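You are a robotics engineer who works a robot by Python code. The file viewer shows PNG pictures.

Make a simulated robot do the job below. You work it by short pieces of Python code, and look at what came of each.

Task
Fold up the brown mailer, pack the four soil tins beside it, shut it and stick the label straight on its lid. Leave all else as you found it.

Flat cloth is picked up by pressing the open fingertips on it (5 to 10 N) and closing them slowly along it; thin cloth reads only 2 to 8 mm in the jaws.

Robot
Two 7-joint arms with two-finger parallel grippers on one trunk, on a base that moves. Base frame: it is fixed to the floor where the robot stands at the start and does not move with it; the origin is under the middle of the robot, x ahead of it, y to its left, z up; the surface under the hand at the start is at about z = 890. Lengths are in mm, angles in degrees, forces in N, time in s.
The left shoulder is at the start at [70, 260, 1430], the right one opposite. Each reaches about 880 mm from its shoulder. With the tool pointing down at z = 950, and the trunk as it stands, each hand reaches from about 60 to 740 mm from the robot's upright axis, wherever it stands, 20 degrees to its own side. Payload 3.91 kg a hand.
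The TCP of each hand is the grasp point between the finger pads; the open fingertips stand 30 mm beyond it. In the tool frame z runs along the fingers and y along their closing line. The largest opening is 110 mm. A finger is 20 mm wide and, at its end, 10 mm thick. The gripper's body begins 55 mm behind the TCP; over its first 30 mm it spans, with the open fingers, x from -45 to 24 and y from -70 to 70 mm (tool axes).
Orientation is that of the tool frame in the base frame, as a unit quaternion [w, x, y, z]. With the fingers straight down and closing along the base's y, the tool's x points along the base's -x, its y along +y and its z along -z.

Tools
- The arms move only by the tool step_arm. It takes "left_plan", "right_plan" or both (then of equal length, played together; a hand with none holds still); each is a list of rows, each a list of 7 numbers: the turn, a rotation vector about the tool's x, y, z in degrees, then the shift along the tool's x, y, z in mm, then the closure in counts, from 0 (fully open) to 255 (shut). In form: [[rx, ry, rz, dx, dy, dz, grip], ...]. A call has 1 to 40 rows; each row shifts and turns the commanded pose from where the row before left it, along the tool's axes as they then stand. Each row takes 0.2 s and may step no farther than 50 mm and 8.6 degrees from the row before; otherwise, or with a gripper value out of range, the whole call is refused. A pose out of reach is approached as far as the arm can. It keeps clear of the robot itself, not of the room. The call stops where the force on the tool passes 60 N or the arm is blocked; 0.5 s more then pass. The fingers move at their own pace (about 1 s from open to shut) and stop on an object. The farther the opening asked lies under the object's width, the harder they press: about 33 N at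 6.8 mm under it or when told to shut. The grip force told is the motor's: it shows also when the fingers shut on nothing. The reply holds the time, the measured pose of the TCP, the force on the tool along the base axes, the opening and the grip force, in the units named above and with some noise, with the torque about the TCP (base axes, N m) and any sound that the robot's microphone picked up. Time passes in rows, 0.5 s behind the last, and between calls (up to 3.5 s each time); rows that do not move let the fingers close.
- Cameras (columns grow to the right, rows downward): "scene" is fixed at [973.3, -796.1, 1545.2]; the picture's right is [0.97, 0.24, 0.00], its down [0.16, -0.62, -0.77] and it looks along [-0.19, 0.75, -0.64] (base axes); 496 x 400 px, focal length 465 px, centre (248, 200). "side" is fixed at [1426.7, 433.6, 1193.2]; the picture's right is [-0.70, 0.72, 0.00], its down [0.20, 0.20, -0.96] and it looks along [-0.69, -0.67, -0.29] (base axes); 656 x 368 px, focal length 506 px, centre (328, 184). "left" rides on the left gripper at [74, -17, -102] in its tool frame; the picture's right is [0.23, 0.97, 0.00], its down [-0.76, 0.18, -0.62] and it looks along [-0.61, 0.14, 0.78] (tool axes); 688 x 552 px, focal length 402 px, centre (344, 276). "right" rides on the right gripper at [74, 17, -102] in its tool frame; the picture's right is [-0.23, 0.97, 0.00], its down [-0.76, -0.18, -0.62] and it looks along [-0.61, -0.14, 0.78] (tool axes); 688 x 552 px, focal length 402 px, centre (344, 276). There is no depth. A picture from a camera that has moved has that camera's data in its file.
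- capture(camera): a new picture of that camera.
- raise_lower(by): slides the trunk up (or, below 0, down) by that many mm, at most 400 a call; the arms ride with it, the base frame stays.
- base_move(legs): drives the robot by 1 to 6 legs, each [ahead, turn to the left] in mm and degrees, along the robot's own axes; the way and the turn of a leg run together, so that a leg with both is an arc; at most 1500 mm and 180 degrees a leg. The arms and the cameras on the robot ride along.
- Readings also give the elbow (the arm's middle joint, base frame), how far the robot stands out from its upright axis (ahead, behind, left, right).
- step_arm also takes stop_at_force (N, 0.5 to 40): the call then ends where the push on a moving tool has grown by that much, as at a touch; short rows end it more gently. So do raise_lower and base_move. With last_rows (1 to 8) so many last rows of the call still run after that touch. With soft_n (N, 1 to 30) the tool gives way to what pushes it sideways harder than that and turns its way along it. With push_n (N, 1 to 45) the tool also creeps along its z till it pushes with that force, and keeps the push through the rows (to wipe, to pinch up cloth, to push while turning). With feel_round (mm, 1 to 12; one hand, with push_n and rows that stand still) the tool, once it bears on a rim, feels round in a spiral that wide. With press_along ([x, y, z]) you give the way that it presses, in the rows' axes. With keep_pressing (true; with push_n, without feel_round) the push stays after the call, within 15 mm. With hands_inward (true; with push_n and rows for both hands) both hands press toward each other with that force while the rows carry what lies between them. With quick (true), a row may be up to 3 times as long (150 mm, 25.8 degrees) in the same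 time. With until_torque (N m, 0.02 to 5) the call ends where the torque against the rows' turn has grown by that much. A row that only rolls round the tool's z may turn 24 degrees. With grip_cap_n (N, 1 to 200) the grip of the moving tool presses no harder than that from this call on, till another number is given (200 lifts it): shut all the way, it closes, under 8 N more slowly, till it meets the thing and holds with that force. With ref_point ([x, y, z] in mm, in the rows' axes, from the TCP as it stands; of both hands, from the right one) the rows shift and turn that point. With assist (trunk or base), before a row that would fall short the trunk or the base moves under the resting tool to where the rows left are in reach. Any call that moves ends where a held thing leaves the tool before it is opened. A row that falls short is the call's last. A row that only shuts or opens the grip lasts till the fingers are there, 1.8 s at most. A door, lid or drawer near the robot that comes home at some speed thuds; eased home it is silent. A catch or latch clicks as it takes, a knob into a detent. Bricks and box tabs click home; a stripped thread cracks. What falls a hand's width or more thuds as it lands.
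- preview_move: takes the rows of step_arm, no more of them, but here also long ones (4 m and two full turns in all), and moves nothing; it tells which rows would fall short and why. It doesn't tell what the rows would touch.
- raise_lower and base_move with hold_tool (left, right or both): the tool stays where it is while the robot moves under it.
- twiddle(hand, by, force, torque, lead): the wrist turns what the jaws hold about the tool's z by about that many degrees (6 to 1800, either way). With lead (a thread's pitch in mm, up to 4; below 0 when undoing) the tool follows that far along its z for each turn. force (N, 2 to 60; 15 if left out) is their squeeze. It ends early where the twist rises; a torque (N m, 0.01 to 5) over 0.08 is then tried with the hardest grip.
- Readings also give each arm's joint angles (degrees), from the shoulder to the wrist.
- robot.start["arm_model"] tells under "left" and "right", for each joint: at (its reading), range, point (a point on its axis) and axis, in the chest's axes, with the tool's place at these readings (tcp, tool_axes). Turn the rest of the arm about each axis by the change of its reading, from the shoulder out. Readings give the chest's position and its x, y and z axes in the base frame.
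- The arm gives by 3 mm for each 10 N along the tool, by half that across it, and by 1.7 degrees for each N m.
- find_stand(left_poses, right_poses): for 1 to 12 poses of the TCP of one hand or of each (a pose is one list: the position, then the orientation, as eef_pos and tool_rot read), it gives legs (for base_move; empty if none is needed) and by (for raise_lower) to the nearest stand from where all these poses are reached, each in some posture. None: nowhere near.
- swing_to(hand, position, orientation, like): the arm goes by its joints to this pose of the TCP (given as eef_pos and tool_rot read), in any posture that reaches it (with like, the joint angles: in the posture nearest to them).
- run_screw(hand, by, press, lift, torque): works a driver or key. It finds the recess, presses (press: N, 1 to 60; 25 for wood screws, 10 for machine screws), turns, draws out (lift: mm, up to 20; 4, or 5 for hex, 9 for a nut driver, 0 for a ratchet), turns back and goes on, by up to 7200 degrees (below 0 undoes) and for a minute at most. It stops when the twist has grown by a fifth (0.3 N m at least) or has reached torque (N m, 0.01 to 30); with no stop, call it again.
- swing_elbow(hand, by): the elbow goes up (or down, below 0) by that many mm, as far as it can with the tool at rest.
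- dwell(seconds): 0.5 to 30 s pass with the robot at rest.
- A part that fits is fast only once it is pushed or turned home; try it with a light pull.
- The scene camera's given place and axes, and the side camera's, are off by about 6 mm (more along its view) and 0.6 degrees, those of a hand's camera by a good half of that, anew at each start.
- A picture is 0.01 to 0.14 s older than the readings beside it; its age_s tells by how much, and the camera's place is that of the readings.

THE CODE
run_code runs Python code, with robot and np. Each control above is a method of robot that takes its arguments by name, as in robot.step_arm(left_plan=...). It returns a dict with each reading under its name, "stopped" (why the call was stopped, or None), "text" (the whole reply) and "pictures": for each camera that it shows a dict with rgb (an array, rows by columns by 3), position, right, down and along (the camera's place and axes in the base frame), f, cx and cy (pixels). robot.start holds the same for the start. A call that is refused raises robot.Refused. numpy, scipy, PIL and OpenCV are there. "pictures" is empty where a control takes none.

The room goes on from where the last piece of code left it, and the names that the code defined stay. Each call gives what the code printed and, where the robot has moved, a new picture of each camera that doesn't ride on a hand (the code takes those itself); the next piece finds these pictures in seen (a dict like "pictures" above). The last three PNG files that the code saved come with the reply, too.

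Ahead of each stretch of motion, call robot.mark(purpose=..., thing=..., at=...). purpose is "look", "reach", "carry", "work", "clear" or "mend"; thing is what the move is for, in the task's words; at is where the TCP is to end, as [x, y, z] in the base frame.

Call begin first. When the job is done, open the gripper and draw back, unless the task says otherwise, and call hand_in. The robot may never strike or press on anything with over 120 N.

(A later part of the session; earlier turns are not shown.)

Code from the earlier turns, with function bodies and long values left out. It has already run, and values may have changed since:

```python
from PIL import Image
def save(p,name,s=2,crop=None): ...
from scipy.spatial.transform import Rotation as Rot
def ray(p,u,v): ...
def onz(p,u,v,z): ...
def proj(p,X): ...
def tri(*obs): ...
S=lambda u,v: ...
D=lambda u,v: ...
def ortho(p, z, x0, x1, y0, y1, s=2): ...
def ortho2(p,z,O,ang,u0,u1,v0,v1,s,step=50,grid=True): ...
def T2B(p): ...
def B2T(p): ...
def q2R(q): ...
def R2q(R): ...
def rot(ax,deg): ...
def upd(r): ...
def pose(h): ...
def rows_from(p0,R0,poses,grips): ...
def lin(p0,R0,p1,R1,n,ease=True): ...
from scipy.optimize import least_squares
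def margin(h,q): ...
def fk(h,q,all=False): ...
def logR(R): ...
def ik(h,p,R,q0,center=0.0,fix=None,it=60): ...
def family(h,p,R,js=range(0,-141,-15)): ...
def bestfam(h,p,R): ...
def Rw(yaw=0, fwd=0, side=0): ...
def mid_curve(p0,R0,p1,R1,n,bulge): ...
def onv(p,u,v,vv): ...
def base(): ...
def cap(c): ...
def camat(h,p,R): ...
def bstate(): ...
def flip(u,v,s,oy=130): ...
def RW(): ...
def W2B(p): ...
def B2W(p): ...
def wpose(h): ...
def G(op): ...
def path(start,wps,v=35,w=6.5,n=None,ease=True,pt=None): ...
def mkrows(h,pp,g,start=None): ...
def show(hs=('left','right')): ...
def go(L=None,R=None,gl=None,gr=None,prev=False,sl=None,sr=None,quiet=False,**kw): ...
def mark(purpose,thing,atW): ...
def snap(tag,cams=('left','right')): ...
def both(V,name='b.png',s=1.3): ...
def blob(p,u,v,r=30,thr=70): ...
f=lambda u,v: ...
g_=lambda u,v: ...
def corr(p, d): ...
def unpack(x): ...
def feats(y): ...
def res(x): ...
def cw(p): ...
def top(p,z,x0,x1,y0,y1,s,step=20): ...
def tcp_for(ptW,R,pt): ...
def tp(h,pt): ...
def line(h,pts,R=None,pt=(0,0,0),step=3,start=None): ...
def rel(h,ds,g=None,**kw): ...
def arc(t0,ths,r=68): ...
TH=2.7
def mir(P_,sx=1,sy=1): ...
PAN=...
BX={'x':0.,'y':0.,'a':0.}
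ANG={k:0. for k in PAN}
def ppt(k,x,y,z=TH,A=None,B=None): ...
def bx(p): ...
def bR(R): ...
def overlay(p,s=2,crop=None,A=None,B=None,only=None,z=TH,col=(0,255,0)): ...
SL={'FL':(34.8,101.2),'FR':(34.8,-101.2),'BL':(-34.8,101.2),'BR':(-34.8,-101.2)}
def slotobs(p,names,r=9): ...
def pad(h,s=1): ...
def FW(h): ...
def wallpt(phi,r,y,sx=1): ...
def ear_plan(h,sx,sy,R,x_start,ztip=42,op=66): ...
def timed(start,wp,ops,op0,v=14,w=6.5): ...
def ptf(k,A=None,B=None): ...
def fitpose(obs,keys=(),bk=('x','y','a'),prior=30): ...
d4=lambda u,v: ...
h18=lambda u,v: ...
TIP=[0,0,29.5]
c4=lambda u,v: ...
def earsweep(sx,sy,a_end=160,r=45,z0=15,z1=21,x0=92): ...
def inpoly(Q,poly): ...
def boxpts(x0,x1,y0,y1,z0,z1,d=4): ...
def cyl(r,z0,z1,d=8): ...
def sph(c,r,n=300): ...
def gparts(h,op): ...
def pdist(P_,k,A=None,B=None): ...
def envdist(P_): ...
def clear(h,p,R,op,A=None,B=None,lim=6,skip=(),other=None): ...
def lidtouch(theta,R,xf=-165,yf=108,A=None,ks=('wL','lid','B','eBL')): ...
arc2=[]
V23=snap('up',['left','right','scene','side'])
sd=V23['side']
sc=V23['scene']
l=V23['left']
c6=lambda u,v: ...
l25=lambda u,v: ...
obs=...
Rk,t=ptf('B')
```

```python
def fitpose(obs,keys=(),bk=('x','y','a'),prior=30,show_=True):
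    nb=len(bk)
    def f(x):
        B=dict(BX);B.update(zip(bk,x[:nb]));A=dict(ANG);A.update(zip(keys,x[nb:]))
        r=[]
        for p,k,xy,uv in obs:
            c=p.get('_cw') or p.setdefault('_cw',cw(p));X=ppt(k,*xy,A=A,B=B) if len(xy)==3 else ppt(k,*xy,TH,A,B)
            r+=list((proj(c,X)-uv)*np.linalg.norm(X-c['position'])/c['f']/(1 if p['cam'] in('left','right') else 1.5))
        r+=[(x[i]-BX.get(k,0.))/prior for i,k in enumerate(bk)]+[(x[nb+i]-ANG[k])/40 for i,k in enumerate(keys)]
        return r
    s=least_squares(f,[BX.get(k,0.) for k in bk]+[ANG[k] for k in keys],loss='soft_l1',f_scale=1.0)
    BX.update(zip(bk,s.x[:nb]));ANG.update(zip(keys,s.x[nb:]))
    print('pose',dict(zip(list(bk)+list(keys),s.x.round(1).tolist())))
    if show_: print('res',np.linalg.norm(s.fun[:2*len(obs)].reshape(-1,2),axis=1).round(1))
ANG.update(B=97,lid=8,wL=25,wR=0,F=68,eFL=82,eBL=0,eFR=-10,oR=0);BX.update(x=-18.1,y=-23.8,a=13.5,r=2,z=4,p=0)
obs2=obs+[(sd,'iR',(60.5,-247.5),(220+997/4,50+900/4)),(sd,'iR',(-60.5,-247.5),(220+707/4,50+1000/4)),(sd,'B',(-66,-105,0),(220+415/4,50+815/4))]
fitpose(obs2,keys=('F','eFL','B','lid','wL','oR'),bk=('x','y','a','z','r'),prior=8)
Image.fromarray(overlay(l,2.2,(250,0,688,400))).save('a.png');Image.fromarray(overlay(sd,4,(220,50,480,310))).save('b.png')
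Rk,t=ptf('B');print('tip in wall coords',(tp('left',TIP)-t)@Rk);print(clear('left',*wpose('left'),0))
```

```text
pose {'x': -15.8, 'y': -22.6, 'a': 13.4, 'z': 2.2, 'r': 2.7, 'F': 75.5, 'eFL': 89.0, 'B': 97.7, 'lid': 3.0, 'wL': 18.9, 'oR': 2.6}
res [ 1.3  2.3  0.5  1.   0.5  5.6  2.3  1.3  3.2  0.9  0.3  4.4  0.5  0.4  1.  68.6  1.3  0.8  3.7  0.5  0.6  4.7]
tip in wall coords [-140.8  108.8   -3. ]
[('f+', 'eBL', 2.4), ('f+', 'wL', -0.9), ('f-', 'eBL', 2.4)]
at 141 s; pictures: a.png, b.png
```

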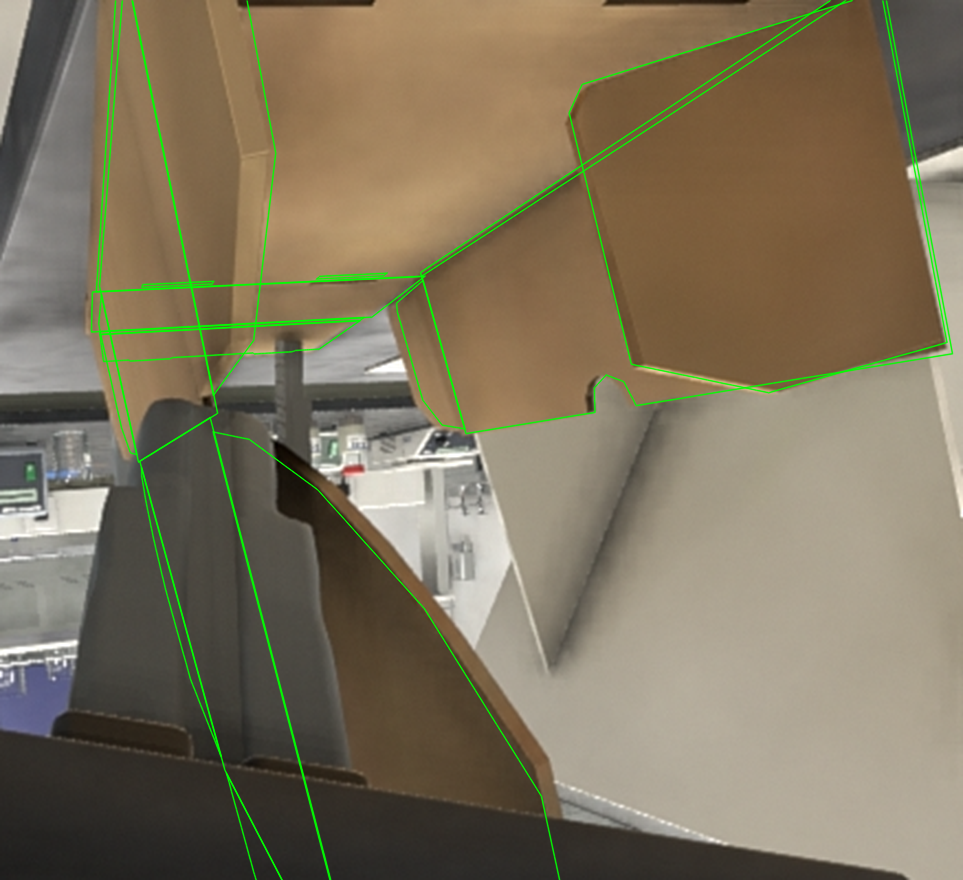

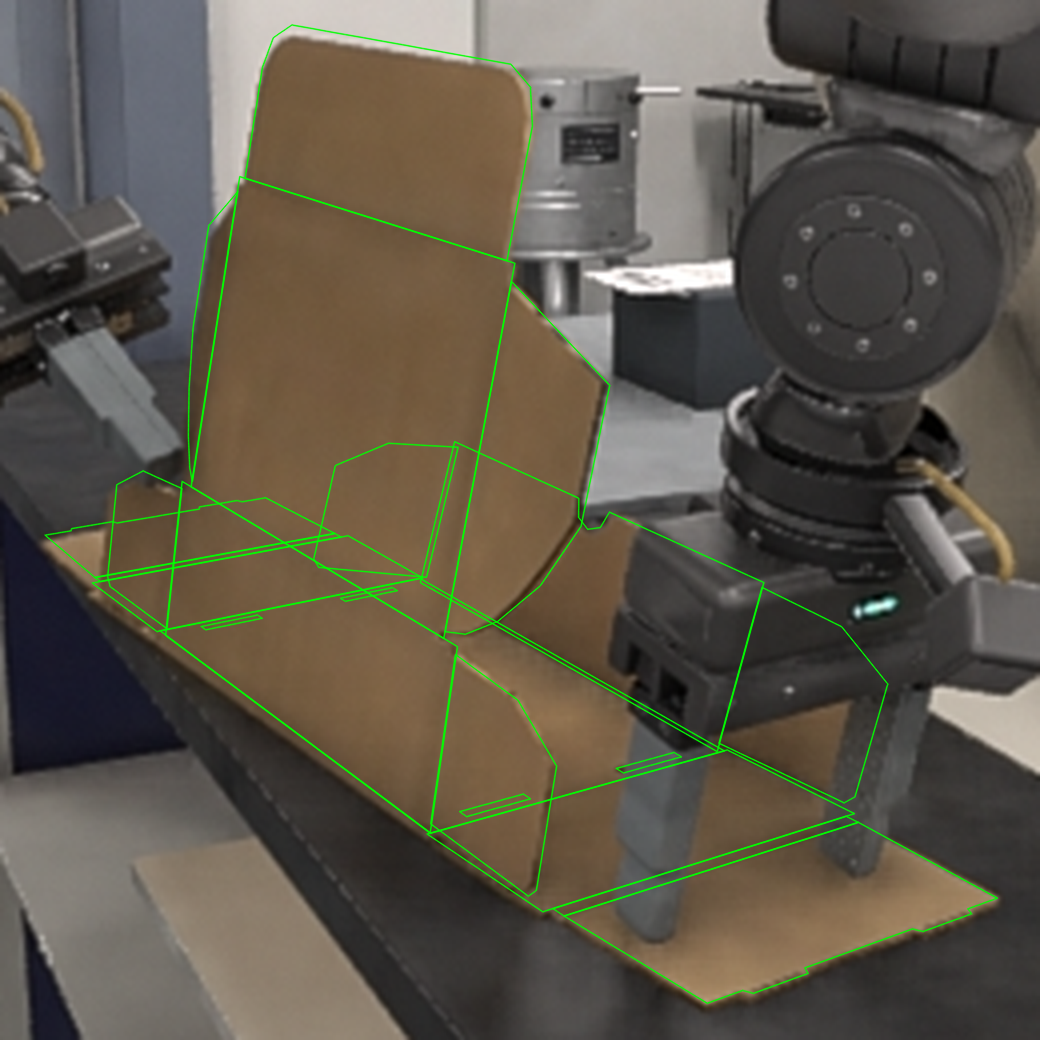

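```python
import inspect
print(ANG,BX)
print(PAN)
show()
```

```text
{'bot': 0.0, 'F': np.float64(75.53107216608352), 'B': np.float64(97.72629009791015), 'lid': np.float64(2.9796175043763933), 'tuck': 0.0, 'eFL': np.float64(88.99837076715998), 'eBL': 0, 'oL': 0, 'sL': 0.0, 'iL': 0, 'wL': np.float64(18.933801713688503), 'slotFL': 0.0, 'slotBL': 0.0, 'eFR': -10, 'eBR': 0.0, 'oR': np.float64(2.579447817914641), 'sR': 0.0, 'iR': 0.0, 'wR': 0, 'slotFR': 0.0, 'slotBR': 0.0} {'x': np.float64(-15.769270296197107), 'y': np.float64(-22.552963431136416), 'a': np.float64(13.376169880927792), 'z': np.float64(2.154989383539506), 'p': 0, 'r': np.float64(2.7069546215016285)}
{'bot': (None, None, None, [(66, 107.5), (66, -107.5), (-66, -107.5), (-66, 107.5)]), 'F': ('bot', (66, 0), (0, -1), [(66, 105), (133.5, 105), (133.5, 10.5), (126, 7.5), (123, 0), (126, -7.5), (133.5, -10.5), (133.5, -105), (66, -105)]), 'B': ('bot', (-66, 0), (0, 1), [(-66, 105), (-134.5, 105), (-134.5, -105), (-66, -105)]), 'lid': ('B', (-134.5, 0), (0, 1), [(-134.5, 96.5), (-264, 96.5), (-264, -96.5), (-134.5, -96.5)]), 'tuck': ('lid', (-264, 0), (0, 1), [(-264, 92), (-308, 92), (-320, 87), (-326, 74), (-326, -74), (-320, -87), (-308, -92), (-264, -92)]), 'eFL': ('F', (0, 104.5), (1, 0), [(69.3, 104.5), (69.3, 163), (73, 166.5), (116, 166.5), (129, 142), (131.5, 104.5)]), 'eBL': ('B', (0, 104.5), (1, 0), [(-69.3, 104.5), (-69.3, 163), (-73, 166.5), (-116, 166.5), (-129, 142), (-131.5, 104.5)]), 'oL': ('bot', (0, 107.5), (1, 0), [(67.5, 107.5), (67.5, 175.5), (-67.5, 175.5), (-67.5, 107.5)]), 'sL': ('oL', (0, 175.5), (1, 0), [(63.5, 175.5), (63.5, 181.5), (-63.5, 181.5), (-63.5, 175.5)]), 'iL': ('sL', (0, 181.5), (1, 0), [(63.5, 181.5), (60.5, 247.5), (47, 247.5), (45.5, 250.5), (24, 250.5), (22.5, 247.5), (-22.5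, 247.5), (-24, 250.5), (-45.5, 250.5), (-47, 247.5), (-60.5, 247.5), (-63.5, 181.5)]), 'wL': ('lid', (0, 96.5), (1, 0), [(-137, 96.5), (-140, 108), (-150, 124), (-168, 142), (-192, 156), (-237, 156), (-258, 96.5)]), 'slotFL': ('bot', None, None, [(21, 99), (48.5, 99), (48.5, 103.4), (21, 103.4)]), 'slotBL': ('bot', None, None, [(-21, 99), (-48.5, 99), (-48.5, 103.4), (-21, 103.4)]), 'eFR': ('F', (0, -104.5), (-1, 0), [(69.3, -104.5), (69.3, -163), (73, -166.5), (116, -166.5), (129, -142), (131.5, -104.5)]), 'eBR': ('B', (0, -104.5), (-1, 0), [(-69.3, -104.5), (-69.3, -163), (-73, -166.5), (-116, -166.5), (-129, -142), (-131.5, -104.5)]), 'oR': ('bot', (0, -107.5), (-1, 0), [(67.5, -107.5), (67.5, -175.5), (-67.5, -175.5), (-67.5, -107.5)]), 'sR': ('oR', (0, -175.5), (-1, 0), [(63.5, -175.5), (63.5, -181.5), (-63.5, -181.5), (-63.5, -175.5)]), 'iR': ('sR', (0, -181.5), (-1, 0), [(63.5, -181.5), (60.5, -247.5), (47, -247.5), (45.5, -250.5), (24, -250.5), (22.5, -247.5), (-22.5, -247.5), (-24, -250.5), (-45.5, -250.5), (-47, -247.5), (-60.5, -247.5), (-63.5, -181.5)]), 'wR': ('lid', (0, -96.5), (-1, 0), [(-137, -96.5), (-140, -108), (-150, -124), (-168, -142), (-192, -156), (-237, -156), (-258, -96.5)]), 'slotFR': ('bot', None, None, [(21, -99), (48.5, -99), (48.5, -103.4), (21, -103.4)]), 'slotBR': ('bot', None, None, [(-21, -99), (-48.5, -99), (-48.5, -103.4), (-21, -103.4)])}
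left tcp [-109.1   88.2   99.2] tip [-98.5  65.3  83. ] z [0.35, -0.76, -0.54] x [0.08, 0.6, -0.8] F [-2.6  1.2  0. ] op 0.1 25.8 q [38, 47, -91, 116, -4, -18, 26]
right tcp [  27.6 -231.1   32.4] tip [  26.3 -225.     3. ] z [-0.05, 0.2, -0.98] x [0.22, -0.95, -0.21] F [-2.2 -3.2 25.2] op 73.9 0.1 q [70, 31, -107, 79, -53, -2, 35]
at 141 s; pictures: none, as the robot has not moved
```

```python
V={c:cap(c) for c in ['left','right','scene','side']}
print({k:type(v) for k,v in V.items()})
from PIL import Image
o=overlay(V['left'],s=1.5)
print(type(o))
```

```text
{'left': <class 'dict'>, 'right': <class 'dict'>, 'scene': <class 'dict'>, 'side': <class 'dict'>}
Traceback (most recent call last):
  File "code73", line 5, in <module>
    o=overlay(V['left'],s=1.5)
  File "code33", line 31, in overlay
    c=cw(p);im=Image.fromarray(p['rgb']);crop=crop or (0,0,im.width,im.height)
  File "code25", line 4, in cw
    c=corr(p,DC[p['cam']]);o=dict(c)
                ~^^^^^^^
KeyError: 'cam'
at 141 s; pictures: none, as the robot has not moved
```

```python
V=snap('resume',('left','right','scene','side'))
save(overlay(V['left'],s=1.5),'a.png',1)
save(overlay(V['right'],s=1.5),'b.png',1)
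a=np.array(Image.fromarray(V['scene']['rgb']).resize((992,800),Image.LANCZOS))
b=np.array(Image.fromarray(V['side']['rgb']).crop((160,0,656,368)).resize((992,736),Image.LANCZOS))
save(np.vstack([a,b]),'c.png',1)
```

```text
at 141 s; pictures: a.png, b.png, c.png
```

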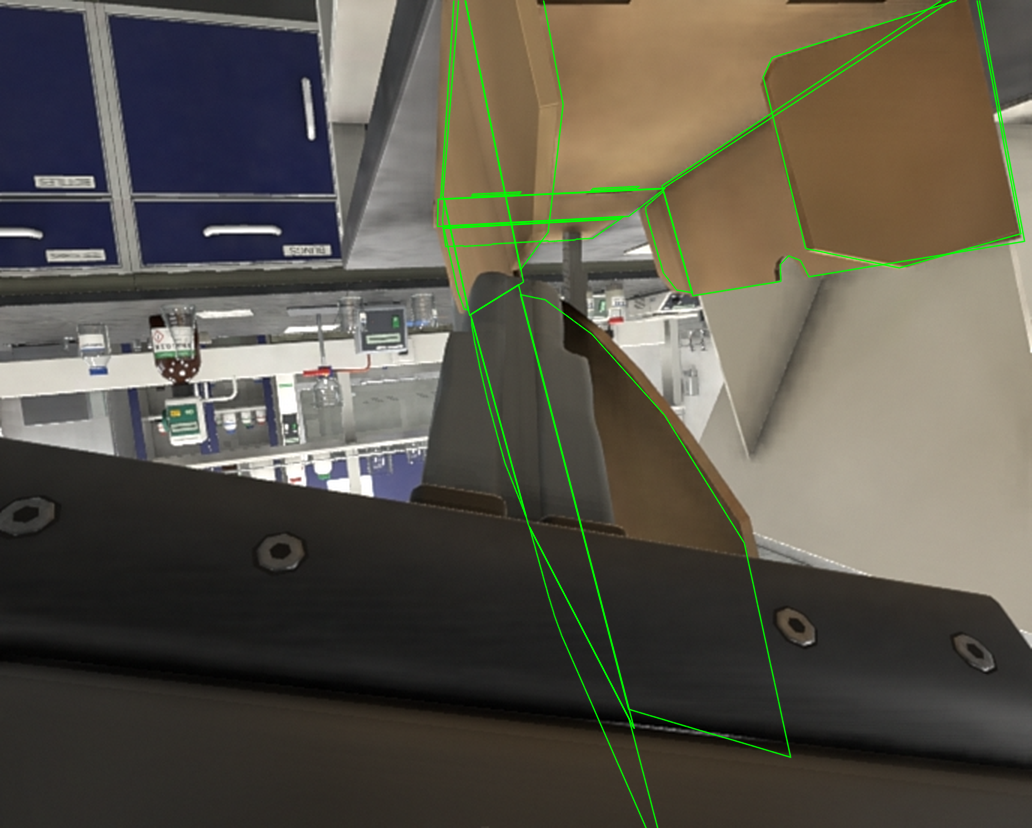

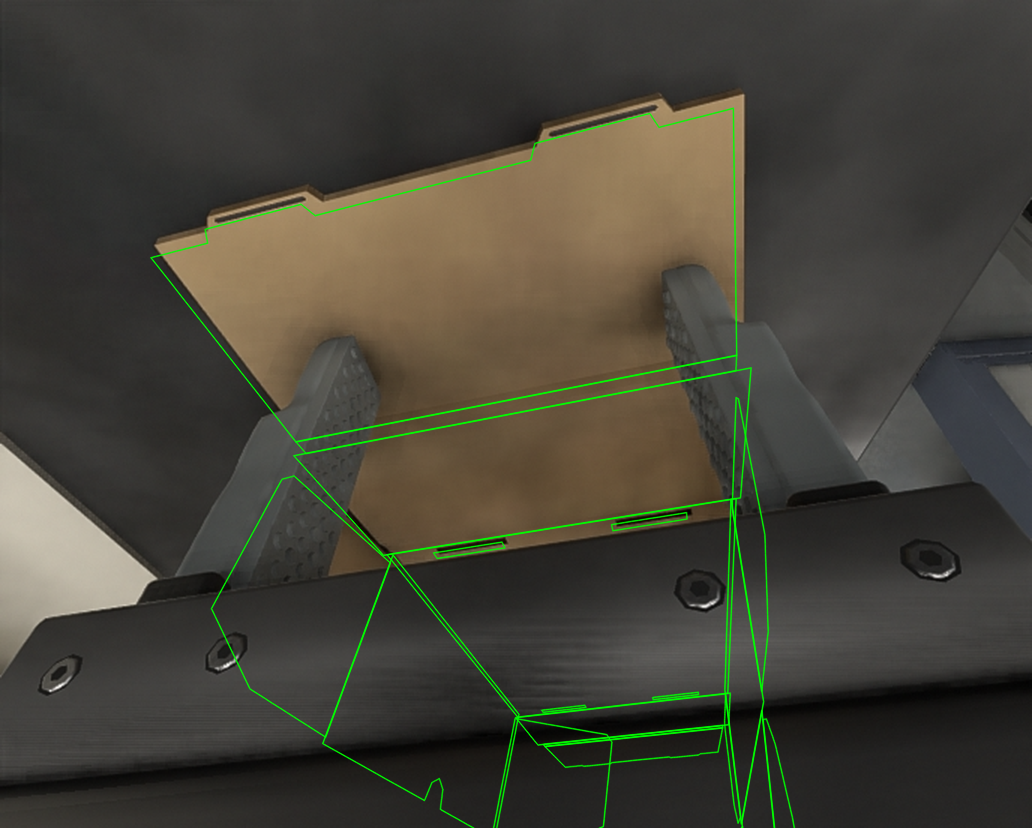

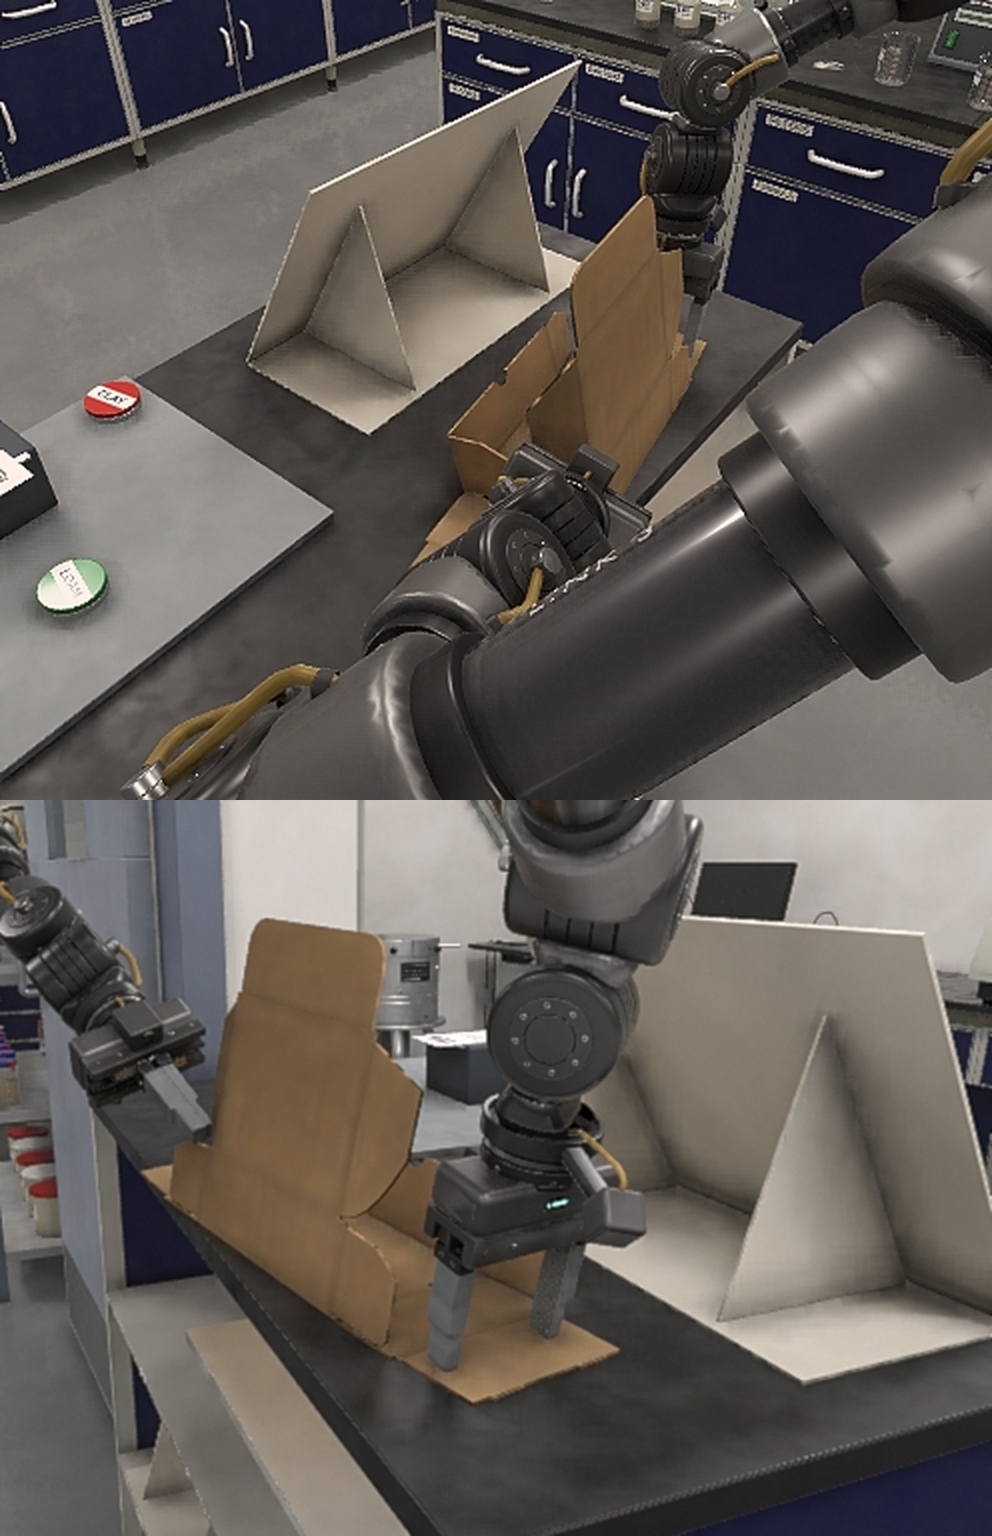

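```python
p0,R0=wpose('left')
Rk,t=ptf('B'); pl=Rk.T@(p0-t); Rl=Rk.T@R0
print('tip in wall coords',Rk.T@(p0+R0@TIP-t))
B0=dict(BX)
def arcpose(th):
    f_=min(1,(th-ANG['B'])/25);B=dict(B0,z=B0['z']*(1-f_),r=B0['r']*(1-f_))
    A=dict(ANG,B=th);Rk,t=ptf('B',A,B);return Rk@pl+t,Rk@Rl,A,B
wp=[]
for th in np.linspace(ANG['B'],143,12)[1:]:
    p,R,A,B=arcpose(th);wp.append((p,R))
    print(round(th),p.round(0),(p+R@TIP).round(0),R[:,2].round(2),clear('left',p,R,0,A,B,skip=('wL','eBL','lid','B')))
go(wp,None,gl=255,prev=True)
```

```text
tip in wall coords [-140.8  108.8   -3. ]
102 [-103.   90.   98.] [-94.  68.  81.] [ 0.3 -0.8 -0.6] []
106 [-97.  93.  95.] [-89.  69.  79.] [ 0.3 -0.8 -0.6] []
110 [-91.  95.  93.] [-84.  71.  77.] [ 0.2 -0.8 -0.6] []
114 [-85.  97.  90.] [-79.  73.  74.] [ 0.2 -0.8 -0.5] []
118 [-79.  99.  86.] [-74.  75.  71.] [ 0.2 -0.8 -0.5] []
122 [-74. 101.  82.] [-70.  76.  67.] [ 0.1 -0.8 -0.5] []
127 [-68. 103.  79.] [-65.  77.  64.] [ 0.1 -0.8 -0.5] []
131 [-63. 104.  76.] [-61.  78.  61.] [ 0.1 -0.9 -0.5] []
135 [-58. 105.  72.] [-57.  79.  57.] [ 0.  -0.9 -0.5] []
139 [-53. 106.  68.] [-53.  80.  54.] [-0.  -0.9 -0.5] []
143 [-49. 107.  64.] [-50.  81.  50.] [-0.  -0.9 -0.5] []
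PREVIEW 11 every row is in reach
at 141 s; pictures: scene, side
```

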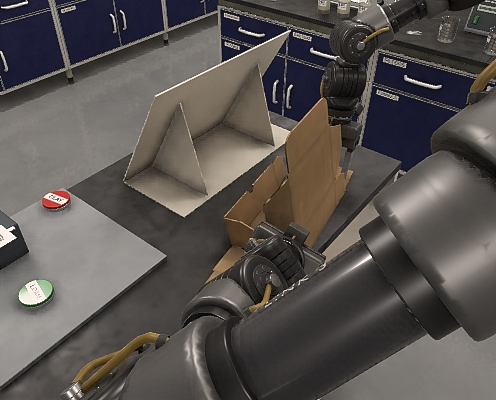

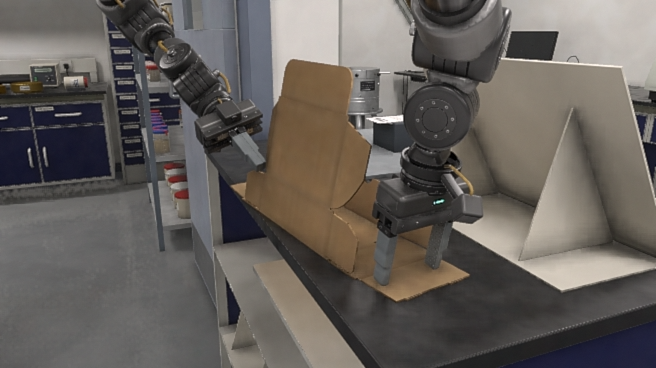

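```python
mark('work','mailer back wall',wp[-1][0])
r=go(wp,None,gl=255,stop_at_force=8)
V=snap('bw140',('left','right'))
B1=dict(BX,z=0,r=0)
Rk,t=ptf('bot',B=B1);q=Rk.T@(tp('left',TIP)-t);th=np.degrees(np.arctan2(q[2]-1.35,-(q[0]+66)))-3.3;print('wall',th)
save(overlay(V['left'],s=1.5,A=dict(ANG,B=th),B=B1),'a.png',1)
```

```text
rows 11 t 145.1 stopped: stopped in row 11 (left hand): the force on the tool changed by as much as was asked; the commanded pose now lies on the row's line, as far along as the tool got {'right_still pressing with': 25, "left joints allow a turn about the tool's z of": [260.0, -120.0], 'stops so far': '1, the hardest at 104 N', 'stopped in row 11 (left hand)': "the force on the tool changed by as much as was asked; the commanded pose now lies on the row's line, as far along as the tool got"}
left tcp [-50.4 106.   68.4] tip [-51.6  79.6  54.3] z [-0.04, -0.88, -0.47] x [-0.52, 0.42, -0.75] F [-3.3 -0.1  3. ] op 0.1 25.7 q [47, 39, -87, 85, -29, 24, 64]
right tcp [  28.  -230.9   32.4] tip [  26.7 -224.8    3.1] z [-0.04, 0.2, -0.98] x [0.21, -0.96, -0.21] F [-1.7 -2.6 24.6] op 73.9 0.1 q [70, 31, -107, 79, -53, -2, 36]
wall 132.59091389327088
at 145 s; pictures: scene, side, a.png
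```

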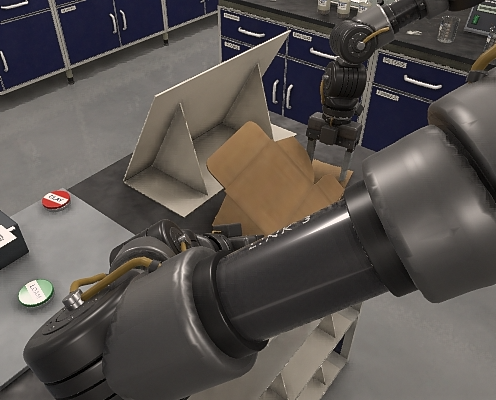

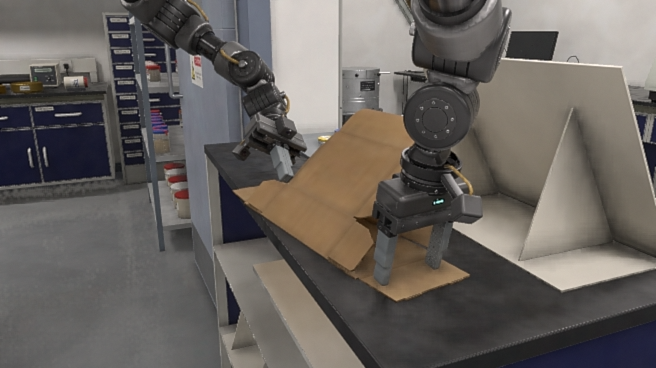

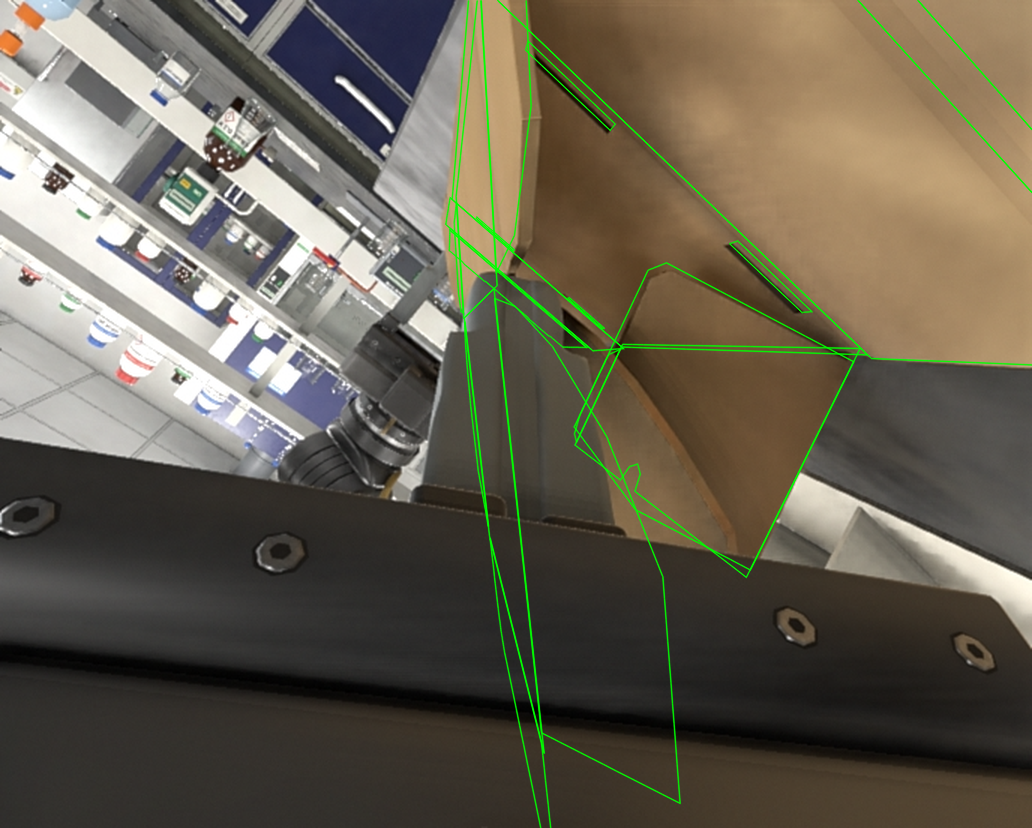

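```python
V.update(snap('bw140',('side',)))
save(V['left'],'a.png',3,crop=(270,0,620,400))
save(overlay(V['side'],s=3,crop=(200,80,520,320),A=dict(ANG,B=136),B=B1),'b.png',1)
```

```text
at 145 s; pictures: a.png, b.png
```

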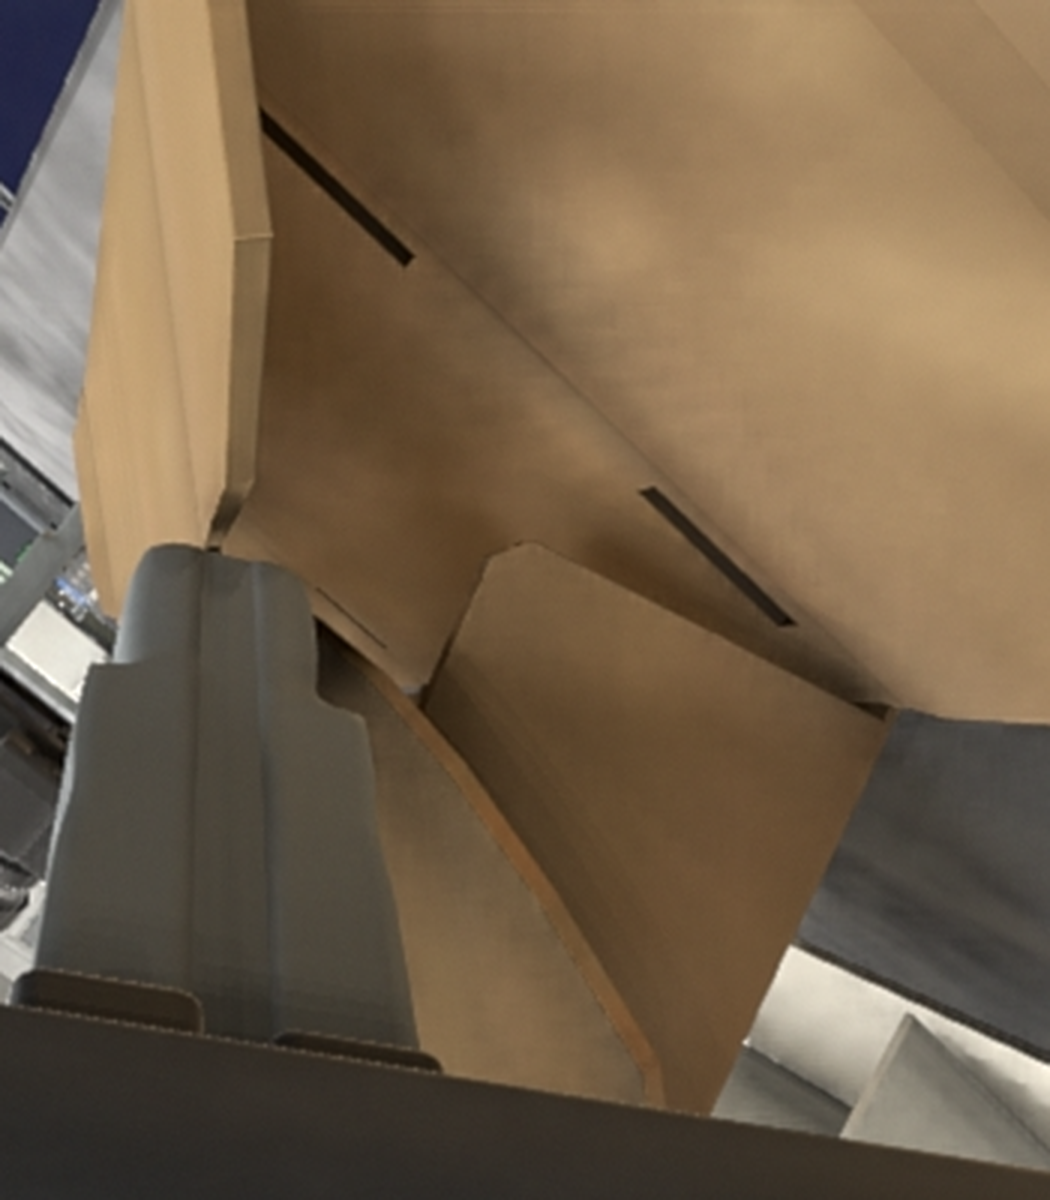

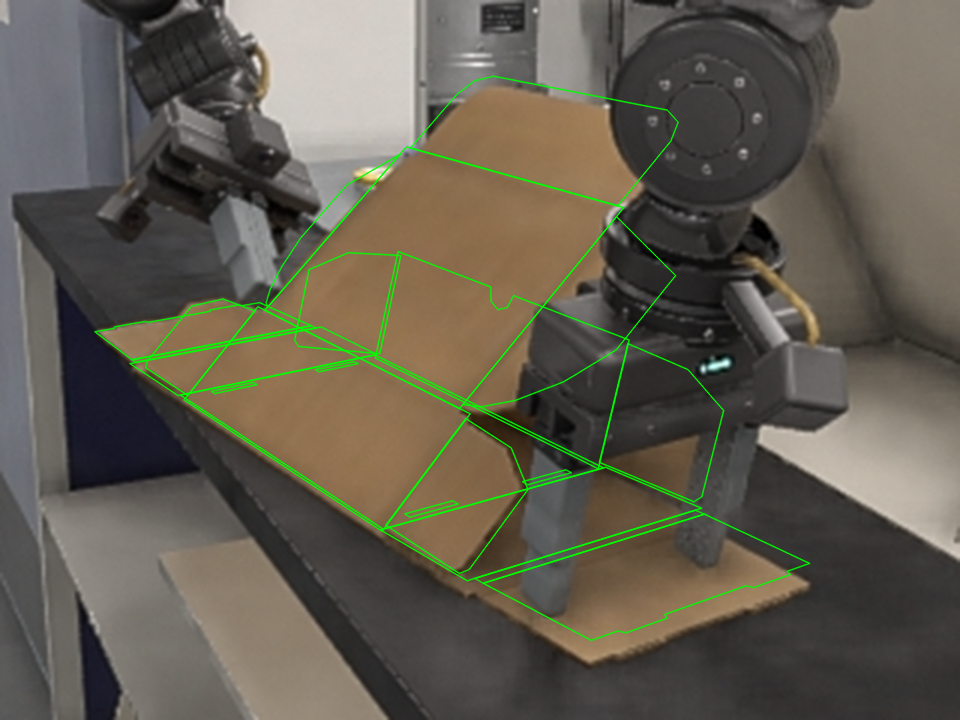

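```python
BX.update(z=0,r=0)
p0,R0=wpose('left');c0=ppt('bot',-66,0,1.35);ax=bR(np.eye(3))[:,1]
wp=[(c0+rot(ax,d)@(p0-c0),rot(ax,d)@R0) for d in (2.5,5,7.5,10,12)]
print([(p+R@TIP).round(0) for p,R in wp])
mark('work','mailer back wall',wp[-1][0])
r=go(wp,None,gl=255,stop_at_force=8)
V=snap('bw145',('left',))
Rk,t=ptf('bot');q=Rk.T@(tp('left',TIP)-t);th=np.degrees(np.arctan2(q[2]-1.35,-(q[0]+66)))-3.3;print('wall',th,q)
save(overlay(V['left'],s=1.5,A=dict(ANG,B=th)),'a.png',1)
```

```text
[array([-49.,  81.,  52.]), array([-47.,  81.,  50.]), array([-45.,  82.,  47.]), array([-43.,  82.,  44.]), array([-42.,  82.,  42.])]
rows 5 t 146.2 stopped: stopped in row 3 (left hand): the force on the tool changed by as much as was asked; the commanded pose now lies on the row's line, as far along as the tool got {'right_still pressing with': 25, "left joints allow a turn about the tool's z of": [270.0, -130.0], 'stops so far': '1, the hardest at 104 N', 'stopped in row 3 (left hand)': "the force on the tool changed by as much as was asked; the commanded pose now lies on the row's line, as far along as the tool got"}
left tcp [-49.3 108.3  66.9] tip [-51.   81.6  53.2] z [-0.06, -0.89, -0.46] x [-0.54, 0.41, -0.73] F [-4.9  1.8  1.3] op 0.1 25.9 q [47, 38, -86, 83, -30, 26, 65]
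right tcp [  27.9 -230.8   32.4] tip [  26.7 -224.7    3.1] z [-0.04, 0.2, -0.98] x [0.21, -0.96, -0.21] F [-1.7 -0.9 23.9] op 73.9 0.0 q [70, 31, -106, 79, -53, -2, 36]
wall 133.74127619064353 [-10.1 109.9  53.4]
at 146 s; pictures: scene, side, a.png
```

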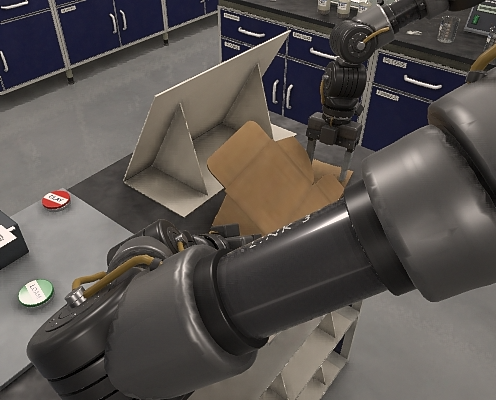

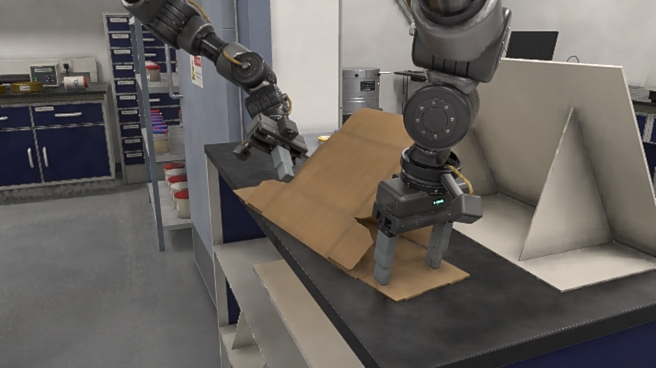

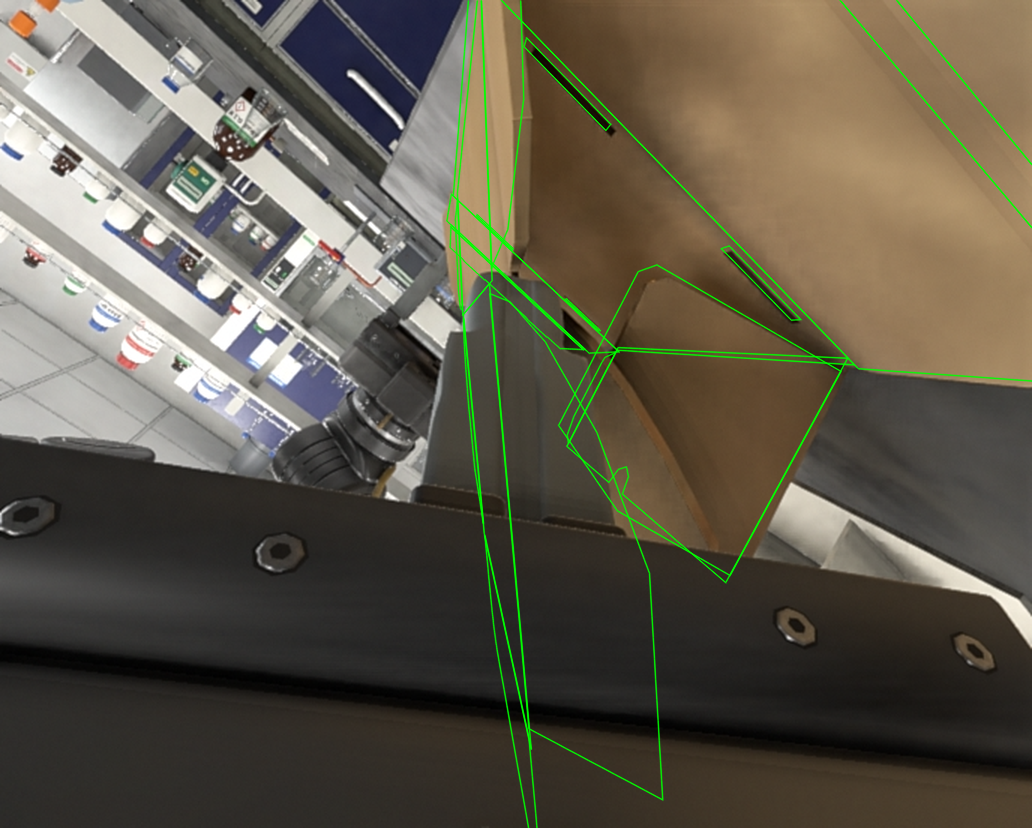

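```python
def wloc(th,n,y,h,sx,sy):
    """point given in a wall's frame (n in front of the wall's mid plane, h up the wall) -> W. sx=+1 front wall, -1 back wall"""
    a=np.radians(th);x=66+h*np.cos(a)-n*np.sin(a);z=1.35+h*np.sin(a)+n*np.cos(a)
    return bx([sx*x,sy*y,z])
def earpt(a,th,h,sx,sy,r=45,off=10.5):
    a=np.radians(a);return wloc(th,r*np.sin(a)-off*np.cos(a),104.5+r*np.cos(a)+off*np.sin(a),h,sx,sy)
ANG.update(B=137)
p0,R0=wpose('left');c0=ppt('bot',-66,0,1.35);ax=bR(np.eye(3))[:,1]
wp=[(c0+rot(ax,d)@(p0+R0@TIP-c0),rot(ax,d)@R0) for d in (-15,-30,-45)]
RS=bR(Rw(-90,22,-45))
Rm=Rot.from_matrix([rot(ax,-55)@R0,RS]).mean().as_matrix()
wp+=[(c0+rot(ax,-62)@(p0+R0@TIP-c0)+bR(np.eye(3))@[0,3,0],rot(ax,-52)@R0),(bx([-116,122,56]),Rm),(bx([-116,140,36]),RS),(bx([-105,147,21]),RS)]
pp=path((p0,R0),wp,v=14,w=4.5,pt=TIP)
for p,R in pp:
    q=bR(np.eye(3)).T@(p+R@TIP-[BX['x'],BX['y'],0]);th=max(58,np.degrees(np.arctan2(q[2]-1.35,-(q[0]+66)))+1)
    print(q.round(0),round(th),clear('left',p,R,0,dict(ANG,B=th,wL=8)))
go(pp,None,gl=255,prev=True)
```

```text
[-12. 110.  56.] 136 [('f+', 'eBL', 3.9), ('f+', 'wL', -1.3), ('f-', 'eBL', 3.0), ('f-', 'wL', 2.1)]
[-15. 110.  58.] 133 [('f+', 'eBL', 3.9), ('f+', 'wL', -1.3), ('f-', 'eBL', 3.0), ('f-', 'wL', 2.1)]
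[-18. 110.  61.] 130 [('f+', 'eBL', 3.9), ('f+', 'wL', -1.3), ('f-', 'eBL', 3.1), ('f-', 'wL', 2.1)]
[-22. 110.  64.] 127 [('f+', 'eBL', 3.9), ('f+', 'wL', -1.3), ('f-', 'eBL', 3.1), ('f-', 'wL', 2.1)]
[-25. 110.  66.] 123 [('f+', 'eBL', 3.9), ('f+', 'wL', -1.3), ('f-', 'eBL', 3.0), ('f-', 'wL', 2.1)]
[-30. 110.  69.] 119 [('f+', 'eBL', 3.9), ('f+', 'wL', -1.3), ('f-', 'eBL', 3.0), ('f-', 'wL', 2.1)]
[-35. 110.  71.] 115 [('f+', 'eBL', 4.0), ('f+', 'wL', -1.3), ('f-', 'eBL', 3.1), ('f-', 'wL', 2.1)]
[-40. 110.  73.] 111 [('f+', 'eBL', 4.0), ('f+', 'wL', -1.3), ('f-', 'eBL', 3.1), ('f-', 'wL', 2.0)]
[-45. 110.  75.] 107 [('f+', 'eBL', 3.8), ('f+', 'wL', -1.3), ('f-', 'eBL', 3.0), ('f-', 'wL', 2.1)]
[-50. 110.  76.] 103 [('f+', 'eBL', 4.0), ('f+', 'wL', -1.3), ('f-', 'eBL', 3.0), ('f-', 'wL', 2.0)]
[-55. 110.  77.] 99 [('f+', 'eBL', 4.1), ('f+', 'wL', -1.3), ('f-', 'eBL', 3.2), ('f-', 'wL', 1.9)]
[-61. 110.  78.] 94 [('f+', 'eBL', 4.0), ('f+', 'wL', -1.3), ('f-', 'eBL', 3.1), ('f-', 'wL', 2.0)]
[-72. 111.  77.] 86 [('f+', 'eBL', 3.4), ('f+', 'wL', -1.3), ('f-', 'eBL', 2.9), ('f-', 'wL', 2.3)]
[-86. 113.  75.] 76 [('f+', 'eBL', 3.8), ('f+', 'wL', -1.3), ('f-', 'eBL', 3.8), ('f-', 'wL', 2.7)]
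[-99. 116.  71.] 66 [('f+', 'eBL', 4.2), ('f+', 'wL', -1.3), ('f-', 'eBL', 4.3), ('f-', 'wL', 2.5), ('body', 'wL', 5.5)]
[-110.  120.   63.] 58 [('f+', 'eBL', 3.3), ('f+', 'wL', -1.3), ('f-', 'wL', 5.0), ('body', 'wL', 5.5)]
[-116.  122.   56.] 58 [('f+', 'eBL', 4.4), ('f+', 'wL', -0.7), ('body', 'wL', 5.0)]
[-117.  128.   48.] 58 []
[-117.  137.   40.] 58 []
[-115.  142.   33.] 58 []
[-110.  145.   27.] 58 []
[-105.  147.   21.] 58 [('f+', 'eBL', 3.1)]
PREVIEW 22 every row is in reach
at 146 s; pictures: scene, side
```

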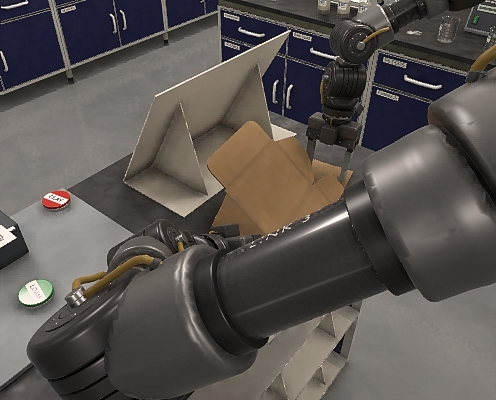

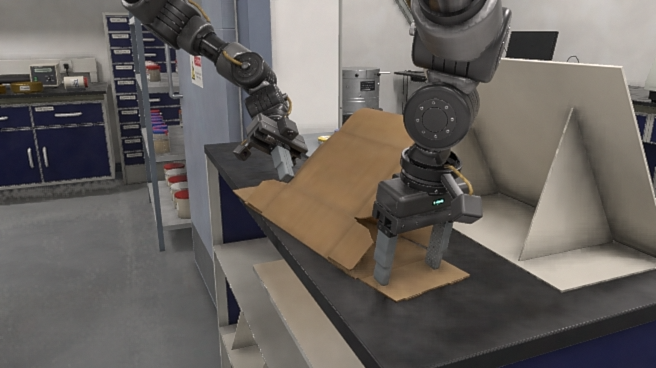

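```python
wp=wp[:4]+[(bx([-119,126,54]),Rot.from_matrix([rot(ax,-55)@R0,rot(ax,-55)@R0,RS]).mean().as_matrix()),(bx([-119,142,36]),RS),(bx([-107,147,21]),RS)]
pp=path((p0,R0),wp,v=14,w=5.5,pt=TIP)
mark('reach','back left ear of the mailer',pp[-1][0])
r=go(pp,None,gl=255,stop_at_force=12)
V=snap('bl0',('left','right','side'))
ANG.update(B=60,wL=8)
save(overlay(V['left'],s=1.5),'a.png',1)
save(overlay(V['side'],s=3,crop=(140,60,520,320)),'b.png',1)
```

```text
rows 20 t 154.6 stopped: None {'right_still pressing with': 25, "left joints allow a turn about the tool's z of": [180.0, -170.0], 'stops so far': '1, the hardest at 104 N'}
left tcp [-164.4  109.8   40.5] tip [-151.7   91.1   20.9] z [0.43, -0.62, -0.65] x [0.09, 0.75, -0.65] F [-0.6 -0.5  0.2] op 0.1 25.9 q [26, 47, -92, 117, 7, -30, 8]
right tcp [  28.  -230.9   32.4] tip [  26.7 -224.7    3.1] z [-0.04, 0.21, -0.98] x [0.21, -0.95, -0.21] F [-2.4 -1.2 25.6] op 73.9 0.0 q [70, 31, -106, 79, -53, -2, 36]
at 155 s; pictures: scene, side, a.png, b.png
```

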